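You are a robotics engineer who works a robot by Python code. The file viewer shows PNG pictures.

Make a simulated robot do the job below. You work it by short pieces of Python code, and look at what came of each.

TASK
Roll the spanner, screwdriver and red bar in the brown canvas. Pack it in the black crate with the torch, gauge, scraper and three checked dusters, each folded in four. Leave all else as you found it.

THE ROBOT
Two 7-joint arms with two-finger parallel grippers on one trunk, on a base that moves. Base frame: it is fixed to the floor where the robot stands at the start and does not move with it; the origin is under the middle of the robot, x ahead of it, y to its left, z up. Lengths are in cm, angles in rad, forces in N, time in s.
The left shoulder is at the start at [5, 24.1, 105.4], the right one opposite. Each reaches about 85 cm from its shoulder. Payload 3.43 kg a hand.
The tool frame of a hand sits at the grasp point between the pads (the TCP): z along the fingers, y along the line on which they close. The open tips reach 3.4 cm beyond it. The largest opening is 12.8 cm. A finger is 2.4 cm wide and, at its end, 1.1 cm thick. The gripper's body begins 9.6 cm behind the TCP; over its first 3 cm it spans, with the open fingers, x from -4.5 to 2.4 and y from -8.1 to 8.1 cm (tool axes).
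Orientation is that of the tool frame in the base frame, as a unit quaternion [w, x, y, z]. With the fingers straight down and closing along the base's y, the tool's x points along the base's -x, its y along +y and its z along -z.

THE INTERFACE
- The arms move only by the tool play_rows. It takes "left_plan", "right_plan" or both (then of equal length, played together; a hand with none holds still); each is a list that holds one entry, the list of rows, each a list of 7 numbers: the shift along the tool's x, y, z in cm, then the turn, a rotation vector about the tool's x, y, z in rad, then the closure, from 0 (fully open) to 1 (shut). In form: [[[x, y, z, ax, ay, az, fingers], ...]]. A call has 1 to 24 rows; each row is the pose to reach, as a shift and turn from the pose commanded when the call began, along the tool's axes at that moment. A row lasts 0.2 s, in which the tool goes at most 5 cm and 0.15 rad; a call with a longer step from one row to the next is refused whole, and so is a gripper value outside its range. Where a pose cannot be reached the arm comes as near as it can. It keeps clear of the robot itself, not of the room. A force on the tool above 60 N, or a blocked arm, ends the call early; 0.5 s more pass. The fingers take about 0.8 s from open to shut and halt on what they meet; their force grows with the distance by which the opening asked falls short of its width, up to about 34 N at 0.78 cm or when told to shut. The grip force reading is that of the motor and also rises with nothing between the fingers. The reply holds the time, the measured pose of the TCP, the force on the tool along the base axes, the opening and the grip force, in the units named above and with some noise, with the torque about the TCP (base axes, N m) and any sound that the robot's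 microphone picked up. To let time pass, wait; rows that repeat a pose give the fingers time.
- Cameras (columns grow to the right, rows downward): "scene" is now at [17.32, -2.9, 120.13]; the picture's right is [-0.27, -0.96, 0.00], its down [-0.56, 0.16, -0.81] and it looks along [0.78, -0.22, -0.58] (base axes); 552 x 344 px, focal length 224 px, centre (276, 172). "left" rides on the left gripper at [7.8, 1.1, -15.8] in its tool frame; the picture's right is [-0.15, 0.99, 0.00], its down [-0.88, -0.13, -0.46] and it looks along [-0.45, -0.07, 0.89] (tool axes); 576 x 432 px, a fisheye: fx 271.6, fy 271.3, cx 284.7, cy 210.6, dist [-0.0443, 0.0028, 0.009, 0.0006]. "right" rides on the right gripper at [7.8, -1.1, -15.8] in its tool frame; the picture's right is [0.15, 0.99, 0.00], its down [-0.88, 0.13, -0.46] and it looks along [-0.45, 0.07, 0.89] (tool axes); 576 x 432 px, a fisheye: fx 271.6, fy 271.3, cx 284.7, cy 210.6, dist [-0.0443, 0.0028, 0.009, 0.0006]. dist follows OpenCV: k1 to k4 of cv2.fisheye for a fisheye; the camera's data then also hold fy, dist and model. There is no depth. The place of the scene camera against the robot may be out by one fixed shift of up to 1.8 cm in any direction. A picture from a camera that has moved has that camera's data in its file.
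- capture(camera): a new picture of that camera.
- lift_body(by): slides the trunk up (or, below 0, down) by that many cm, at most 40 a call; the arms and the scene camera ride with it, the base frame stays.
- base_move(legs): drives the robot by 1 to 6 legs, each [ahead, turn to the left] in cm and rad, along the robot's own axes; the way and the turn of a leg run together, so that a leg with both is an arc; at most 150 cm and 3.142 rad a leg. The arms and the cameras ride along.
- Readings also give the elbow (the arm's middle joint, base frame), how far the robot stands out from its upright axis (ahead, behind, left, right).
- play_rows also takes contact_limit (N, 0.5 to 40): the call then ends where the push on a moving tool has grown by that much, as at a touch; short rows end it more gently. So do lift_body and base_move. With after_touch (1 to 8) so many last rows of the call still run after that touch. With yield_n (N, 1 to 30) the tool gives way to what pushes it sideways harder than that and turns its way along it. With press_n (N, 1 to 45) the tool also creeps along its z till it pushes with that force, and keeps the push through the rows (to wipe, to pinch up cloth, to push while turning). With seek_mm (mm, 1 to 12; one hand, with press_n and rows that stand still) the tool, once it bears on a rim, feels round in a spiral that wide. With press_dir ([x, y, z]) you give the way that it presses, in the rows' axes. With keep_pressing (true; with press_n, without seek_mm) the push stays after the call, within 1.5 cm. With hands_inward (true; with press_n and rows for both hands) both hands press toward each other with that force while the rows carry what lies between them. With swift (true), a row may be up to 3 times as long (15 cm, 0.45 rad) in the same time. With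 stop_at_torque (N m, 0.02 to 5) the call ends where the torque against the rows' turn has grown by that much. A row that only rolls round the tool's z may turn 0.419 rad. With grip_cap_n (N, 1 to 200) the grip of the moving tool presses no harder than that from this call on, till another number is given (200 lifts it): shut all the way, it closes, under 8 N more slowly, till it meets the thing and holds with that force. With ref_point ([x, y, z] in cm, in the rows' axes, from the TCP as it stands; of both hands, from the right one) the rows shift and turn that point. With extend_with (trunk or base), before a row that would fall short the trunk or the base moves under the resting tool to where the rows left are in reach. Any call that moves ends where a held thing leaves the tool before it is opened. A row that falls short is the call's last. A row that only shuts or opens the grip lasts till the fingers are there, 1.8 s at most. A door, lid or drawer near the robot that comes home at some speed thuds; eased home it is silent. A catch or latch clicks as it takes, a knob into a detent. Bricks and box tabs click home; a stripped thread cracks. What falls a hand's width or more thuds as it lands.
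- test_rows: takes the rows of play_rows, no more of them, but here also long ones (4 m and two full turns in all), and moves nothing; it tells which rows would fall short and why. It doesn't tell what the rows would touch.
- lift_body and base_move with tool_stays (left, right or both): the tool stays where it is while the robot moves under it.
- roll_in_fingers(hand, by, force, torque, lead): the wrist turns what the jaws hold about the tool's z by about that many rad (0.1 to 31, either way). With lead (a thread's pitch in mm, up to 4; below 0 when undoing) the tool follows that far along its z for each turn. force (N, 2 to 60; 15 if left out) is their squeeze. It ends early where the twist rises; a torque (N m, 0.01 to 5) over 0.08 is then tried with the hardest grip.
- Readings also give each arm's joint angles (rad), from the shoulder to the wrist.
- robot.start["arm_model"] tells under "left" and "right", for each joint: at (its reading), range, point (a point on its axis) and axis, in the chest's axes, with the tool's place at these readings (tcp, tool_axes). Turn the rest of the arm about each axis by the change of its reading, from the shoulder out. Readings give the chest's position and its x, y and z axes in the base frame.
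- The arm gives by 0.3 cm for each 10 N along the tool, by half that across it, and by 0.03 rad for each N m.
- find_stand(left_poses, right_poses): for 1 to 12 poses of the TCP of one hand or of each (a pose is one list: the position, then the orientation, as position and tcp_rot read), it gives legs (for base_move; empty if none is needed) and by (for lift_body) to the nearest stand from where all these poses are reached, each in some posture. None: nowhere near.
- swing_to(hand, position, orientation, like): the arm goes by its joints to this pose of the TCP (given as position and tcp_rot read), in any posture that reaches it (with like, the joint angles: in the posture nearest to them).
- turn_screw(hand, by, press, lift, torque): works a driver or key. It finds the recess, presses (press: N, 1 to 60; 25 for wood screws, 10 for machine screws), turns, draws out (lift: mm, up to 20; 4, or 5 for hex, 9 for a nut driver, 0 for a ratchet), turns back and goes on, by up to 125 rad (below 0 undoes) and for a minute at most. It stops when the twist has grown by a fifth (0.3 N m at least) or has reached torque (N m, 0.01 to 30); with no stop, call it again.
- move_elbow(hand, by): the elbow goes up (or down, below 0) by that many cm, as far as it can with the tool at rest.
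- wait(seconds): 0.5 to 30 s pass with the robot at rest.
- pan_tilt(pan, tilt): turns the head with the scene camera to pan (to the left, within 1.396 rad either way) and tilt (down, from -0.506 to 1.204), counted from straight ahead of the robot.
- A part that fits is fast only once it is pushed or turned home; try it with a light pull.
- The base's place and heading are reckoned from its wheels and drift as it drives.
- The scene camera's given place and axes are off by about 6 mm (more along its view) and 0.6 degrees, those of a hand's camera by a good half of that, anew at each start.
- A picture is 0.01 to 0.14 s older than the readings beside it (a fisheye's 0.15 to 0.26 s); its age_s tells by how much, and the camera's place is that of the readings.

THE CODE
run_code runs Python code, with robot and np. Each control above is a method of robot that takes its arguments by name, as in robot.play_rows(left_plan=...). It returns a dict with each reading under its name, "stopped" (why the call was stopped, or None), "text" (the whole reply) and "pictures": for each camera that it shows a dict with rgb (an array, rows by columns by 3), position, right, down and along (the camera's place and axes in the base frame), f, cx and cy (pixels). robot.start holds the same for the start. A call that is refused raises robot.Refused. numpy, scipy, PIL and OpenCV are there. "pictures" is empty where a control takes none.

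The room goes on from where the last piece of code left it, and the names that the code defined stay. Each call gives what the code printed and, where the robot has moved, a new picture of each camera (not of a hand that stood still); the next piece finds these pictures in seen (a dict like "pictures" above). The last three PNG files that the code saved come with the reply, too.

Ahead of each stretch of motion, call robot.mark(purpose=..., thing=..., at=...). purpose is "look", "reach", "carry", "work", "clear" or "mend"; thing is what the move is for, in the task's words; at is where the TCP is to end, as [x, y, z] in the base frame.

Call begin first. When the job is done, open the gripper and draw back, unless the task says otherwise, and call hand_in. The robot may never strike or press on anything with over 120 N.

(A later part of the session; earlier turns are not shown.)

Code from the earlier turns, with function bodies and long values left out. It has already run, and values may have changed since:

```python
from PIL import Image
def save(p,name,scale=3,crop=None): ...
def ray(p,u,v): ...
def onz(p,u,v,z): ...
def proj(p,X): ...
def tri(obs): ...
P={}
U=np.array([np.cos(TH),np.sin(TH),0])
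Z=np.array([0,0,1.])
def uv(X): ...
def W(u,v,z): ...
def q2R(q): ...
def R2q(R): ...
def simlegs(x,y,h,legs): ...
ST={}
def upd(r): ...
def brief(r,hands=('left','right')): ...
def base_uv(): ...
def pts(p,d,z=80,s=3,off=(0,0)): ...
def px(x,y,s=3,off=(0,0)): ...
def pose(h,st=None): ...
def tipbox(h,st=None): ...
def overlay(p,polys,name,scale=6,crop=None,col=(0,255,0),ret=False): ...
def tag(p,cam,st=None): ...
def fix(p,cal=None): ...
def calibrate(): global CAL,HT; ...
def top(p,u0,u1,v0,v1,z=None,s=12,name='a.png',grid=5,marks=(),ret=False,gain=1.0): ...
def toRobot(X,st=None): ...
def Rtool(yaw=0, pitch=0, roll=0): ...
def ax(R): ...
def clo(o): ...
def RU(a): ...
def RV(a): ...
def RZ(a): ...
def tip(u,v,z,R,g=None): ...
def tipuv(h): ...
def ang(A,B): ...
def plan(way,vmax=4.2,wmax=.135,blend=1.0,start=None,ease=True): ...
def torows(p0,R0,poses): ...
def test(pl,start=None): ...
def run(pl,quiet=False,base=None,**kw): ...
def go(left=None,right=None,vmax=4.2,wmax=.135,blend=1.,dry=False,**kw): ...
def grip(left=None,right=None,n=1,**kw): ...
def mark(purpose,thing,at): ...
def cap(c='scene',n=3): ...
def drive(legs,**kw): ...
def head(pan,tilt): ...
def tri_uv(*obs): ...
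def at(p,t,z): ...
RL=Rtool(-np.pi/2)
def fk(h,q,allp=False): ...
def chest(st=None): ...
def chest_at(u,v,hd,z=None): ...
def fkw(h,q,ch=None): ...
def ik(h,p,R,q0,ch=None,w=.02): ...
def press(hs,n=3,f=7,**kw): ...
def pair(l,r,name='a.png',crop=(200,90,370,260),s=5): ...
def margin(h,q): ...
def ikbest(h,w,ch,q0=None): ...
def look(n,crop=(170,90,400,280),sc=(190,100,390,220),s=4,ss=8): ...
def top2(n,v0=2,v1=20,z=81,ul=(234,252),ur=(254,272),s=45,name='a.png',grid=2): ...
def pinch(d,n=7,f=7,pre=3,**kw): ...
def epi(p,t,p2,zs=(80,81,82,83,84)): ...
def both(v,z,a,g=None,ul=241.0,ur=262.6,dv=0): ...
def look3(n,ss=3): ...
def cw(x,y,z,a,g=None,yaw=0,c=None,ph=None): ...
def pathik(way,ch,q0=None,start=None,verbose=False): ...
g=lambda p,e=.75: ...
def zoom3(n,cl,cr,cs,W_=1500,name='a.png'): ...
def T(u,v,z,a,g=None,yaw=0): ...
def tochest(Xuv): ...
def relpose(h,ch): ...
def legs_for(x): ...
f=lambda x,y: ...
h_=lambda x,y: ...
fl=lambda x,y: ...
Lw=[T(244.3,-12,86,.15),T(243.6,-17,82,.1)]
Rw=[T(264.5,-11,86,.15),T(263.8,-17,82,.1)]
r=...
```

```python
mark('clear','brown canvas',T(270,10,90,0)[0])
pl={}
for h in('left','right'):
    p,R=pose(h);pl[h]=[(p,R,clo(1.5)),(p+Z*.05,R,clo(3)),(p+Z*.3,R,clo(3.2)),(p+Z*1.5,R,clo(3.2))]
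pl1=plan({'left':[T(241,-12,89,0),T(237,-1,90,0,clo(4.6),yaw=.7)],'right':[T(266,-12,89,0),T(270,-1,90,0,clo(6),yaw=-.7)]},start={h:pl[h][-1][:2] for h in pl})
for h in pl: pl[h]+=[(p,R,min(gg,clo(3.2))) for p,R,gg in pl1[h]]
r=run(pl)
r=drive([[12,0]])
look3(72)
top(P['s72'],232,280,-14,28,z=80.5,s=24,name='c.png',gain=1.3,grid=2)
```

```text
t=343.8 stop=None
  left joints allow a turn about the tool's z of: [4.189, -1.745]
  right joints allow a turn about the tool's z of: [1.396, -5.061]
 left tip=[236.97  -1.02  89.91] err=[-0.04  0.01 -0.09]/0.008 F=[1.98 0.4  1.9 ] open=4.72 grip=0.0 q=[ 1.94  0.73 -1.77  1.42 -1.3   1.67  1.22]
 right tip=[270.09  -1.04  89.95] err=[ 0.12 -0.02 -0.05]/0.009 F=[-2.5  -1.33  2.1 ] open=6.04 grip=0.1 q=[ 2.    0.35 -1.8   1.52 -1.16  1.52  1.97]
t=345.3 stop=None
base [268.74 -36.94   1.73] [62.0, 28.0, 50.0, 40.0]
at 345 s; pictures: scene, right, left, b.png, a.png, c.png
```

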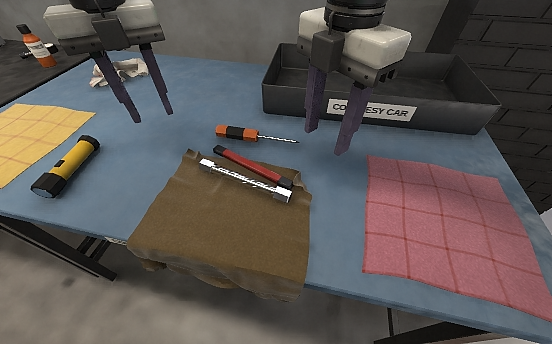

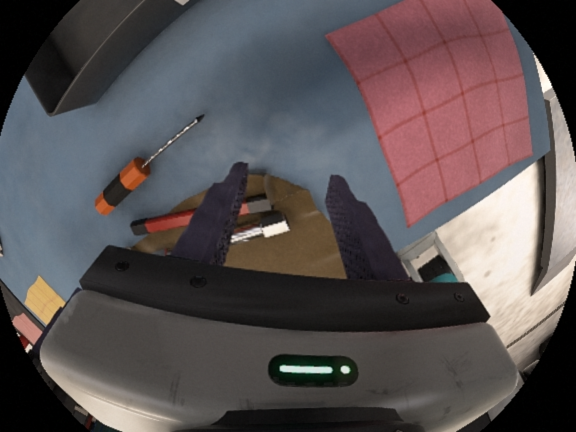

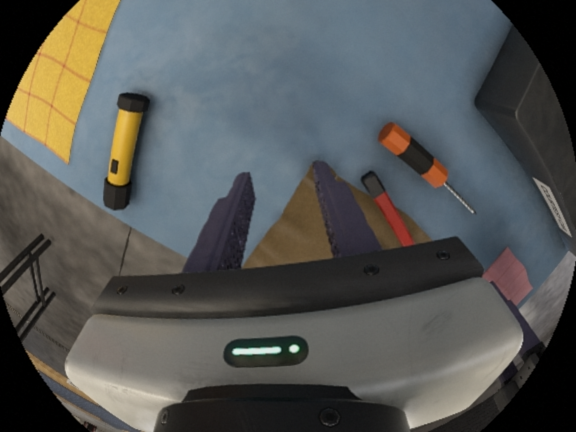

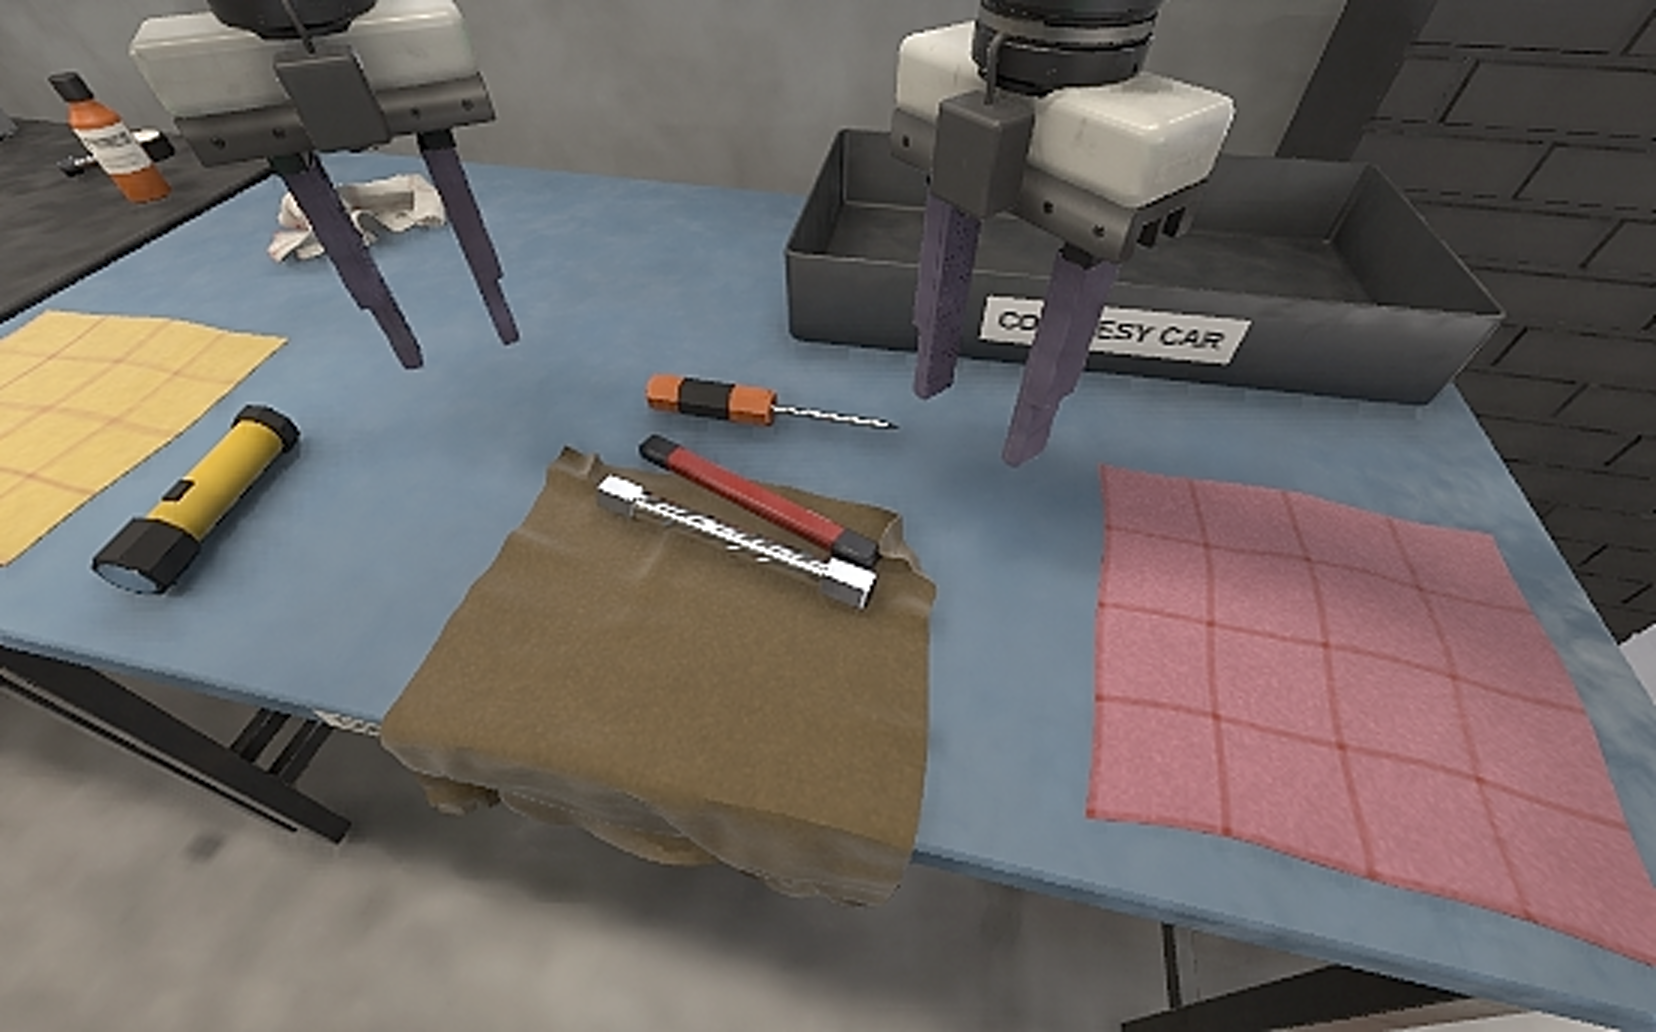

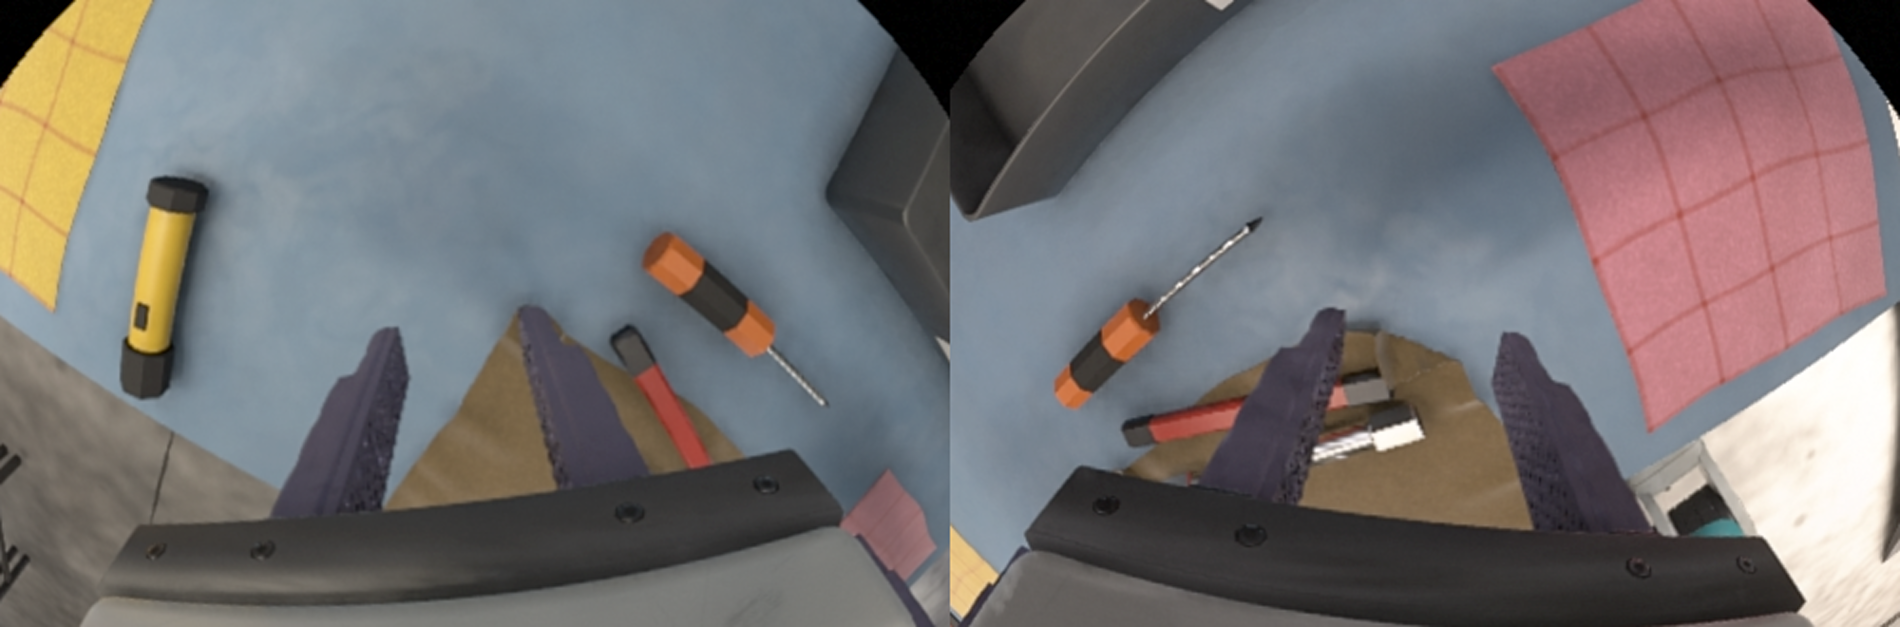

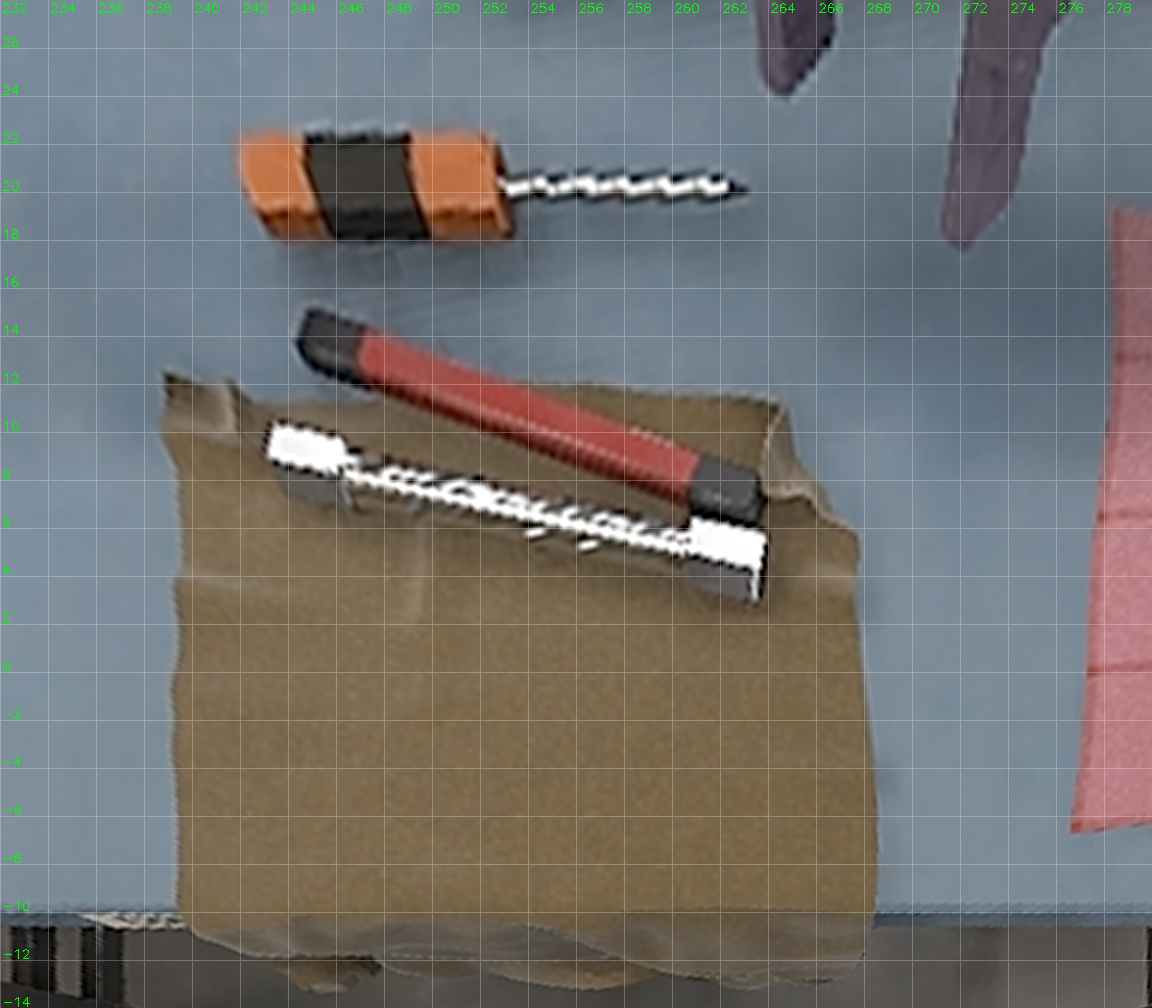

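```python
Rg=RZ(-.27)@RL
mark('reach','spanner and red bar',tip(253.8,8.4,80.5,Rg)[0])
Lw=[tip(246,9.5,88.5,RZ(-.5)@RL,clo(7)),tip(253.8,8.4,84.5,Rg,clo(7.6))];Rw=[T(272,12,90,0,clo(4),yaw=-.35),T(274,12,90,0,clo(3.2))]
r=go(left=Lw,right=Rw)
P['l73']=cap('left');P['r73']=cap('right')
Image.fromarray(np.vstack([top(P['l73'],236,274,0,24,z=81.2,s=32,grid=2,ret=True,gain=1.3),top(P['r73'],236,274,0,24,z=81.2,s=32,grid=2,ret=True,gain=1.3)])).save('c.png')
```

```text
t=347.7 stop=None
  left joints allow a turn about the tool's z of: [5.236, -0.698]
  right joints allow a turn about the tool's z of: [2.094, -4.189]
 left tip=[253.79   8.38  84.51] err=[-0.02 -0.01  0.01]/0.003 F=[-0.31  0.85  0.7 ] open=7.72 grip=0.1 q=[ 1.9   0.41 -1.8   1.61 -1.27  1.46  2.29]
 right tip=[274.    12.04  90.01] err=[0.01 0.04 0.01]/0.002 F=[-3.07 -0.05  1.1 ] open=3.24 grip=0.0 q=[ 1.96  0.52 -1.73  1.6  -1.23  1.6   1.22]
at 348 s; pictures: scene, right, left, c.png
```

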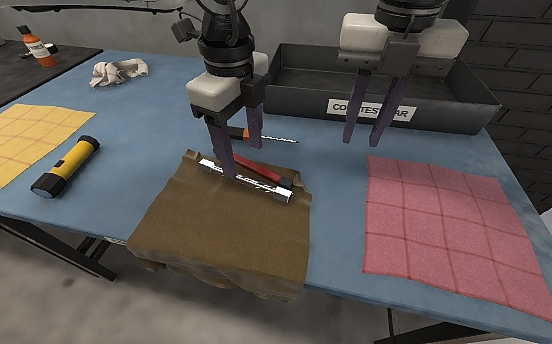

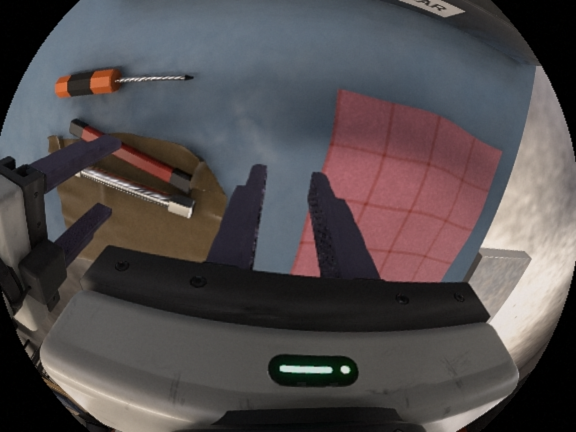

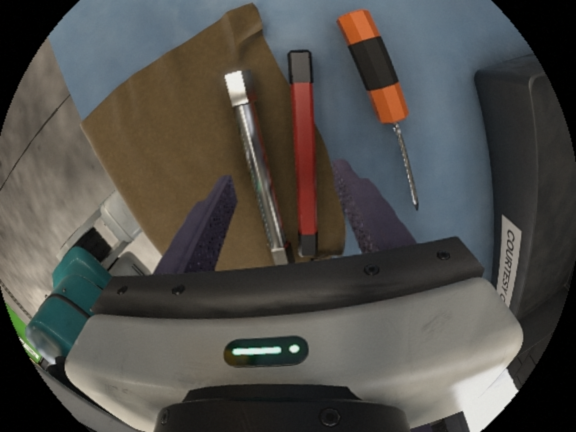

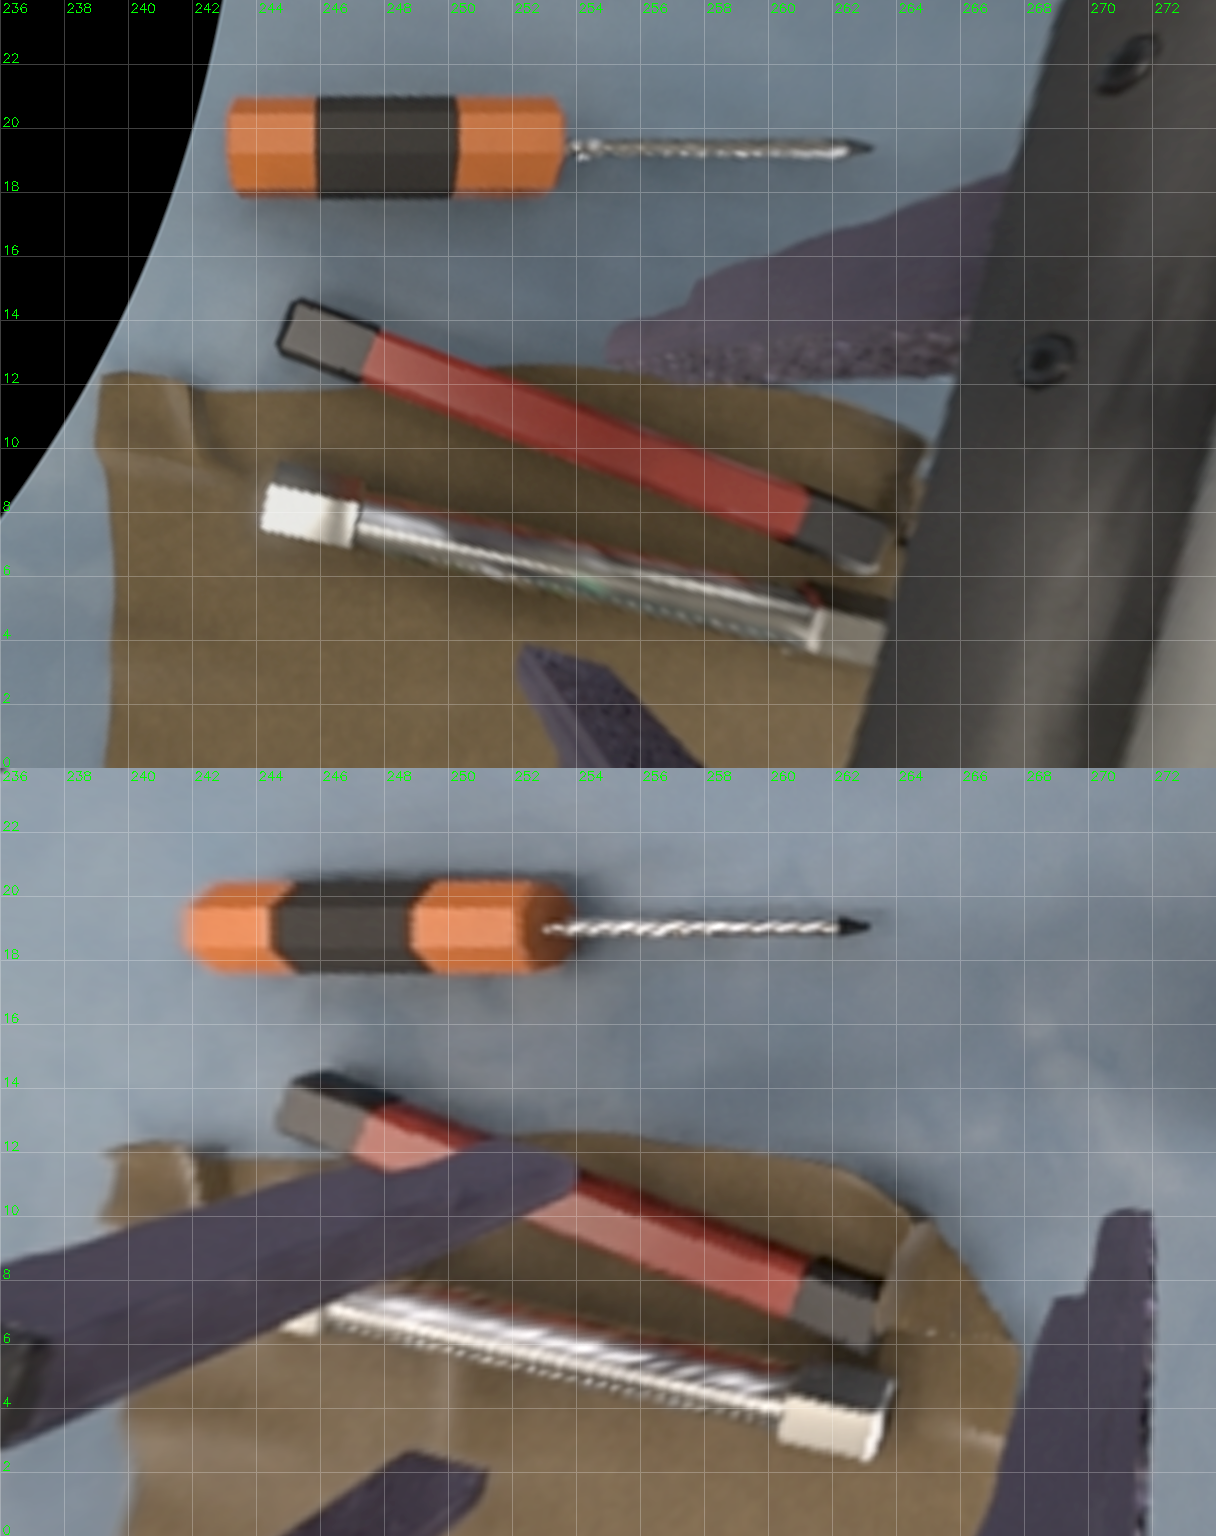

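```python
r=go(left=[tip(254.1,8.2,80.55,Rg,clo(7.4))],vmax=2,contact_limit=14)
if not r['stopped']:
    p,R=pose('left')
    r=run({'left':[(p+Z*.02*(i%2),R,clo(o)) for i,o in enumerate((6.6,5.8,5,4.3,3.6,3,3,3))]},grip_cap_n=25)
P['l74']=cap('left',1);P['s74']=cap('scene',1)
save(g(P['l74']),'a.png',4,(170,0,430,290))
```

```text
t=349.7 stop=None
  left joints allow a turn about the tool's z of: [5.236, -0.698]
 left tip=[254.07   8.2   80.56] err=[-0.03  0.    0.01]/0.002 F=[ 0.82 -1.09  1.4 ] open=7.40 grip=0.1 q=[ 1.83  0.4  -1.84  1.63 -1.33  1.4   2.32]
t=362.1 stop=None
  left joints allow a turn about the tool's z of: [5.236, -0.698]
 left tip=[254.06   8.23  80.52] err=[-0.01  0.03 -0.06]/0.002 F=[ 1.21 -0.41  1.3 ] open=4.12 grip=20.2 q=[ 1.83  0.4  -1.84  1.63 -1.33  1.4   2.32]
at 364 s; pictures: scene, left, a.png
```

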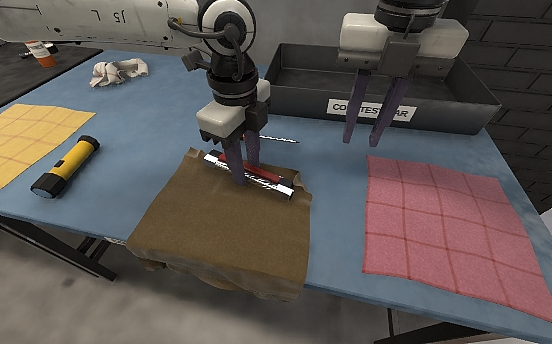

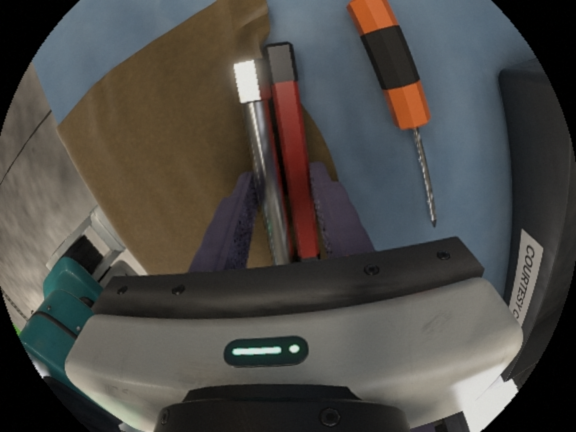

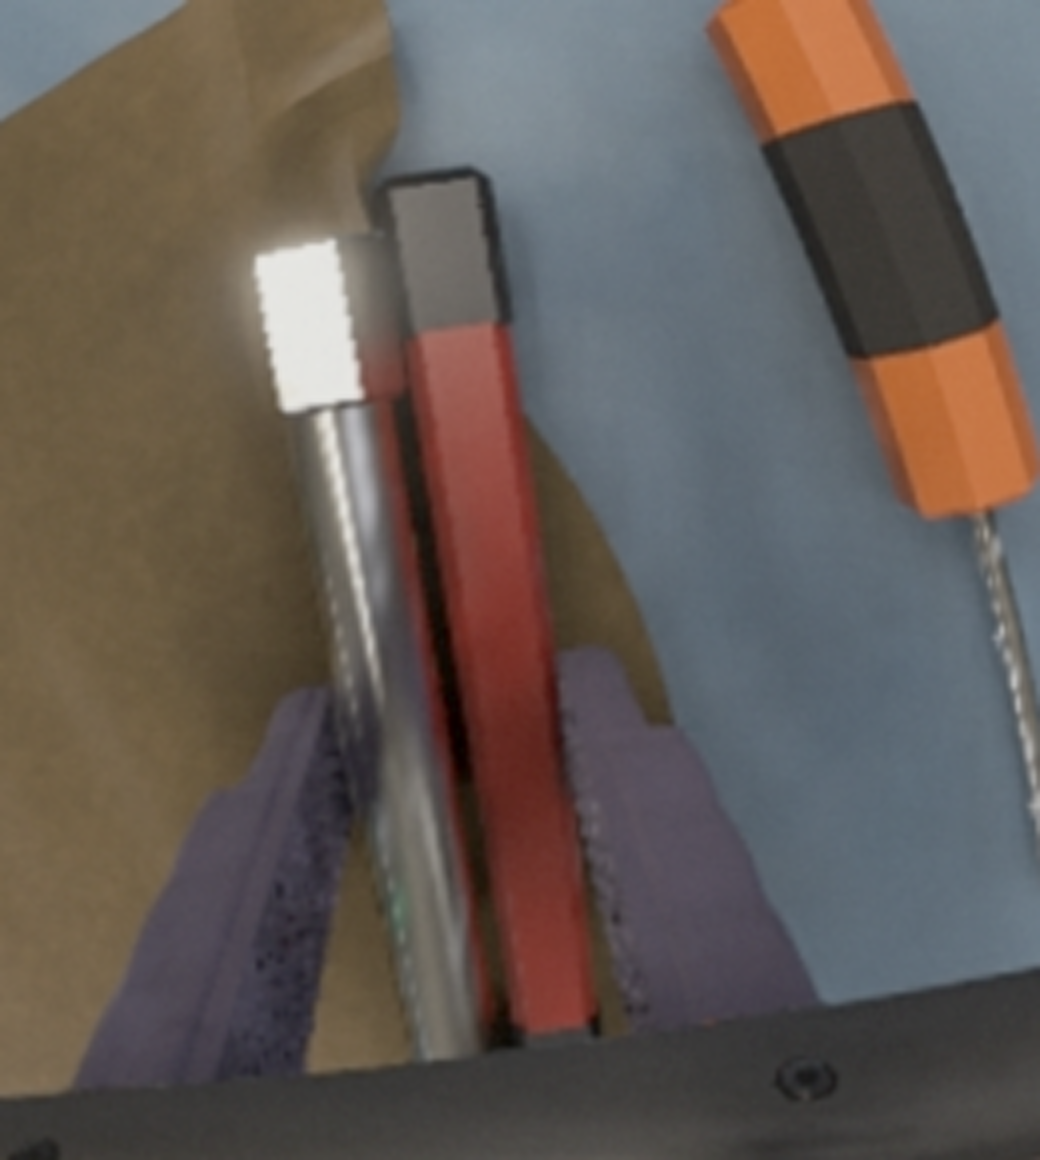

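```python
mark('carry','spanner and red bar',tip(253.2,-.2,80.6,RL)[0])
r=go(left=[tip(254,7.8,82.6,Rg),tip(253.3,.2,82.4,RZ(-.03)@RL),tip(253.2,-.2,80.6,RL)],vmax=[1.2,2.2,1.0],blend=.7)
if not r['stopped']:
    mark('reach','screwdriver',tip(249.6,19.4,84.5,RL)[0])
    p,R=pose('left')
    pl={'left':[(p,R,clo(5.2)),(p+Z*.3,R,clo(5.4)),(p+Z*1.8,R,clo(5.4))]}
    pl['left']+=[(a,b,clo(5.4)) for a,b,c in plan({'left':[tip(252.8,1.5,85.5,RL),tip(250,17,86.5,RL),tip(249.6,19.3,84.5,RL)]},start={'left':pl['left'][-1][:2]})['left']]
    r=run(pl)
look3(75)
Image.fromarray(np.vstack([top(P['s75'],236,274,-6,24,z=80.8,s=30,grid=2,ret=True,gain=1.3),top(P['l75'],236,274,4,24,z=81.4,s=30,grid=2,ret=True,gain=1.3)])).save('c.png')
```

```text
t=367.2 stop=None
  left joints allow a turn about the tool's z of: [5.76, -0.175]
 left tip=[253.22  -0.21  80.54] err=[ 0.01 -0.01 -0.06]/0.005 F=[ 0.48  1.02 -2.2 ] open=4.12 grip=20.2 q=[ 1.92  0.54 -1.88  2.   -1.35  1.33  2.8 ]
t=370.9 stop=None
  left joints allow a turn about the tool's z of: [5.061, -0.873]
 left tip=[249.54  19.22  84.6 ] err=[-0.04 -0.06  0.1 ]/0.008 F=[ 0.74 -0.58  0.2 ] open=5.24 grip=0.0 q=[ 1.81  0.23 -1.82  1.01 -1.27  1.54  2.16]
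at 371 s; pictures: scene, left, b.png, a.png, c.png
```

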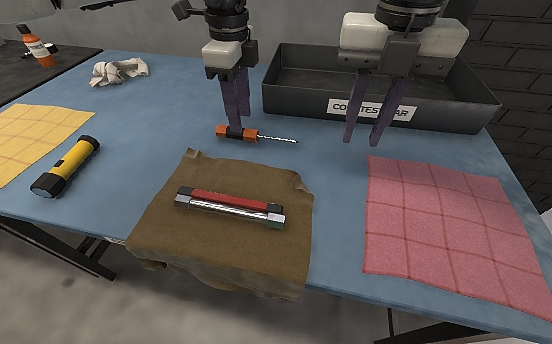

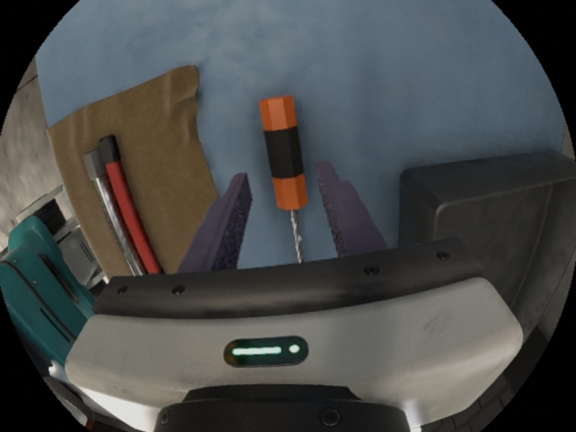

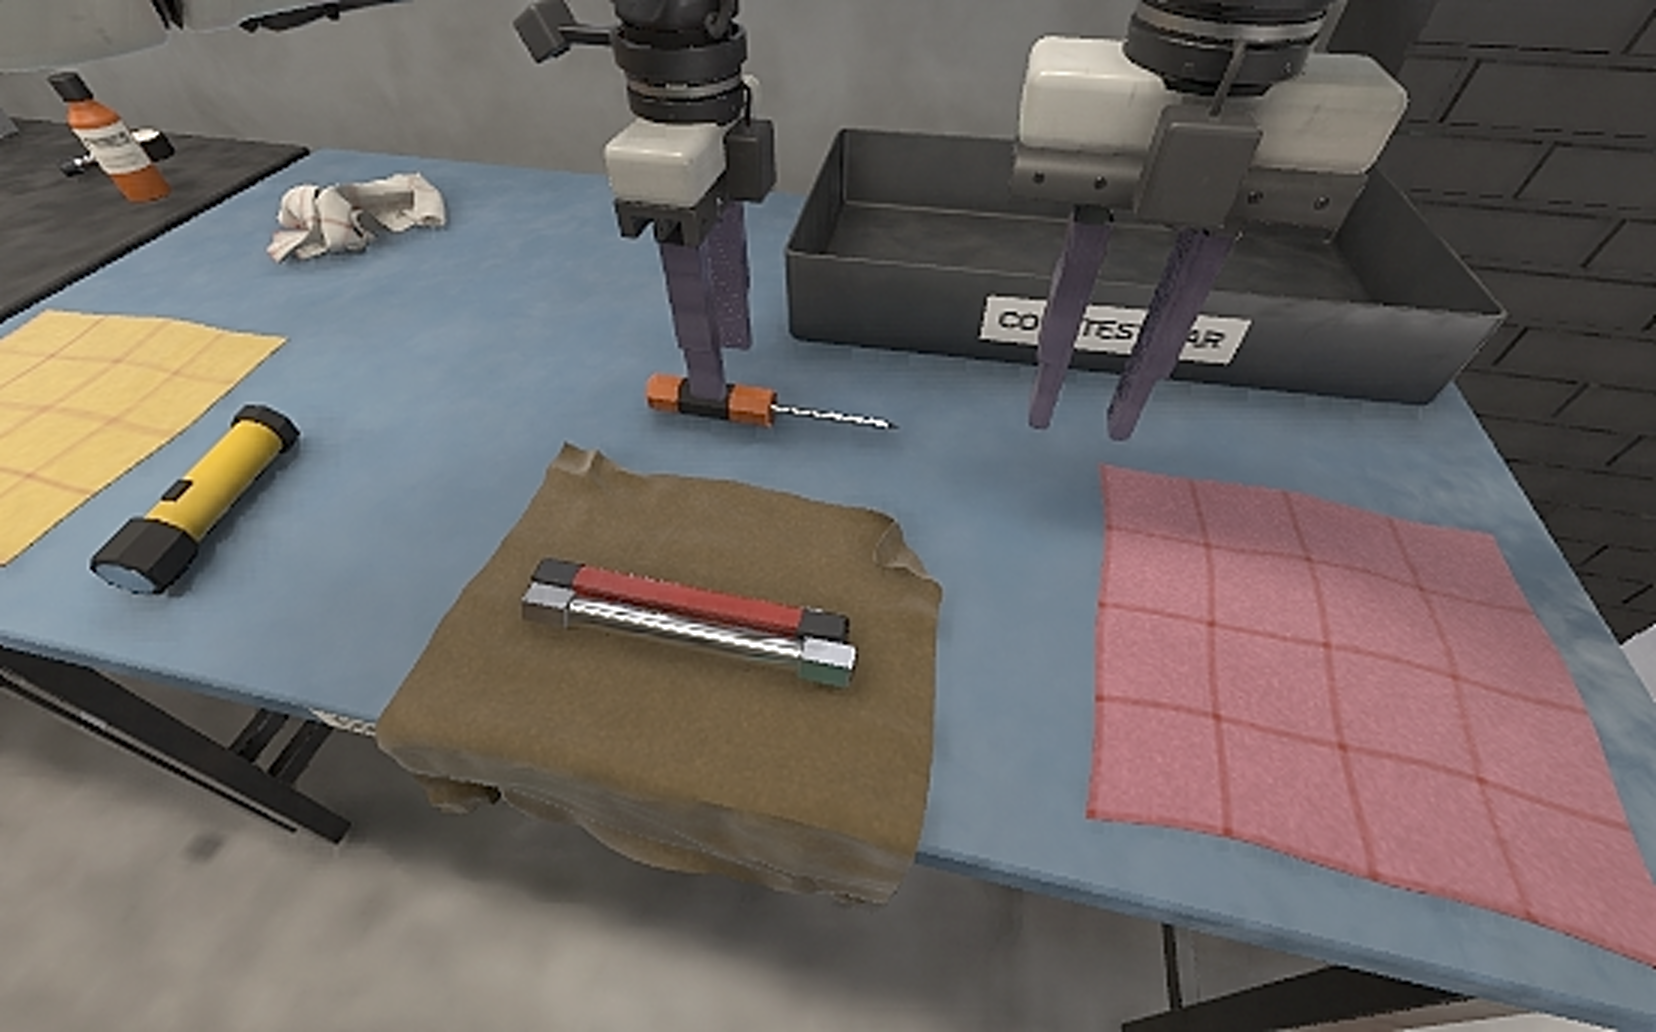

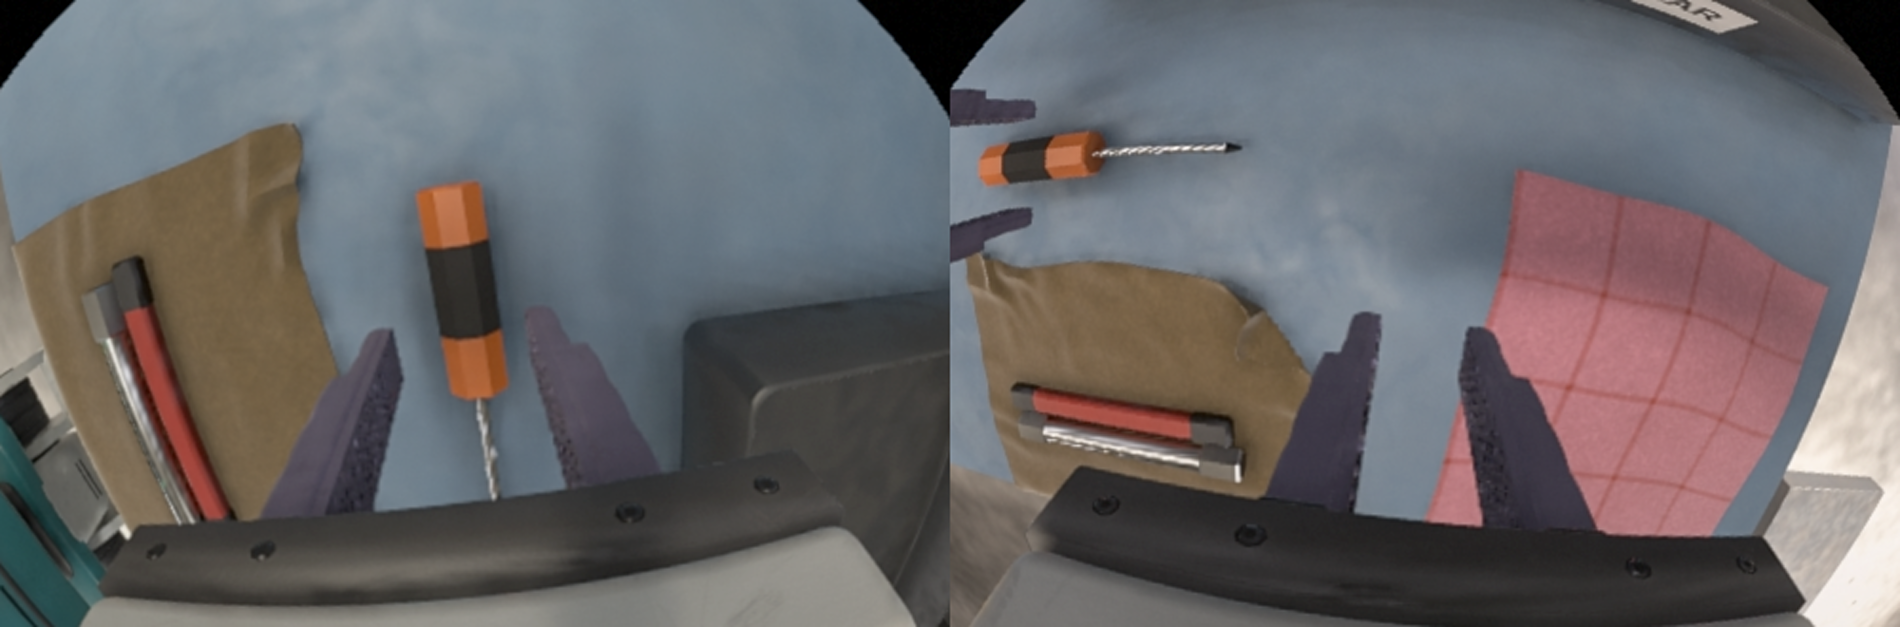

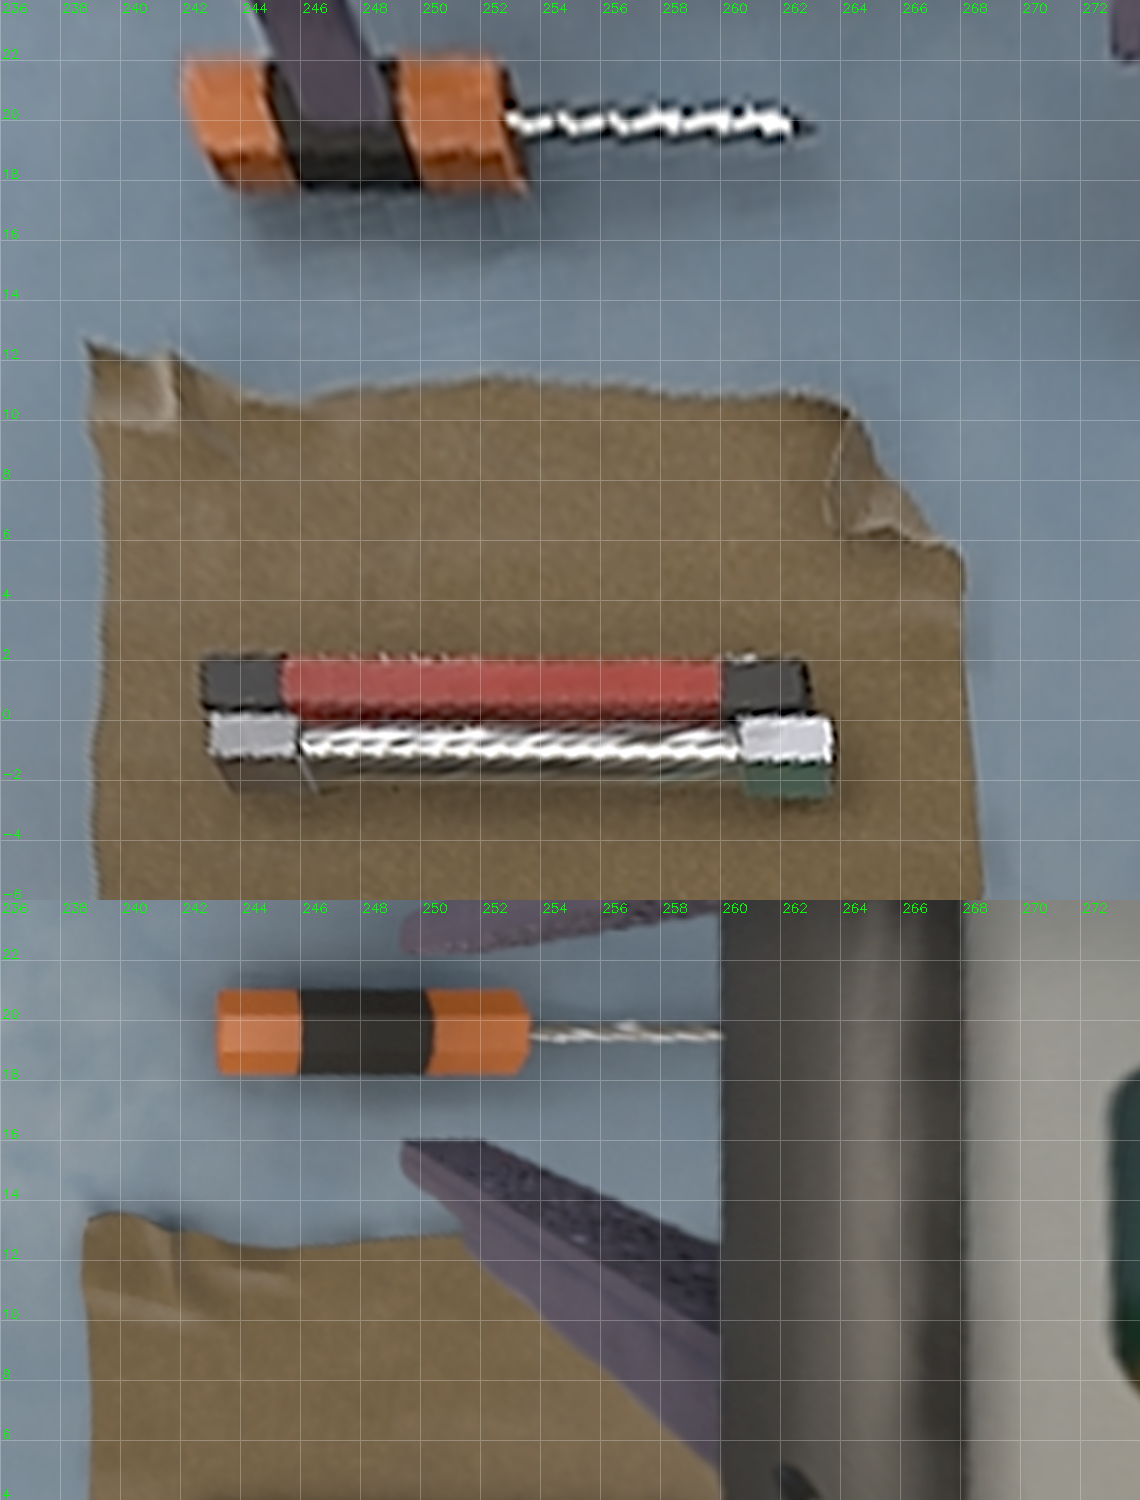

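```python
r=go(left=[tip(249.6,19.45,80.9,RL,clo(4.4))],vmax=2,quiet=True)
r=grip(left=clo(1.8),grip_cap_n=15)
if 2.6<ST['left_opening']<3.3:
    mark('carry','screwdriver',tip(250.2,.85,82.5,RL)[0])
    r=go(left=[tip(249.6,18.5,84.5,RL),tip(250.2,2,84.8,RL),tip(250.2,.85,83.3,RL)],vmax=[2,3,1.2],blend=.7)
    P['l76']=cap('left',2);P['r76']=cap('right',2);P['s76']=cap('scene',2)
    zoom3(76,(200,0,400,290),None,None,W_=800)
    Image.fromarray(np.vstack([top(P['l76'],238,270,-6,8,z=81.5,s=45,grid=1,ret=True,gain=1.3),top(P['l76'],238,270,-6,8,z=83.8,s=45,grid=1,ret=True,gain=1.3)])).save('c.png')
```

```text
t=373.7 stop=None
  left_mean force: [0.16, -0.05, 0.73]
  right_mean force: [-1.92, 0.97, 1.29]
  left joints allow a turn about the tool's z of: [5.061, -0.873]
 left tip=[249.56  19.47  80.94] err=[-0.01 -0.    0.05]/0.002 F=[0.19 0.07 0.3 ] open=2.72 grip=12.8 q=[ 1.76  0.24 -1.84  1.04 -1.3   1.47  2.18]
t=376.4 stop=None
  left joints allow a turn about the tool's z of: [5.76, -0.349]
 left tip=[250.17   0.91  83.32] err=[-0.04  0.07  0.02]/0.005 F=[ 0.44  0.26 -0.3 ] open=2.72 grip=13.1 q=[ 1.95  0.62 -1.85  1.97 -1.3   1.41  2.69]
at 376 s; pictures: scene, left, a.png, c.png
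```

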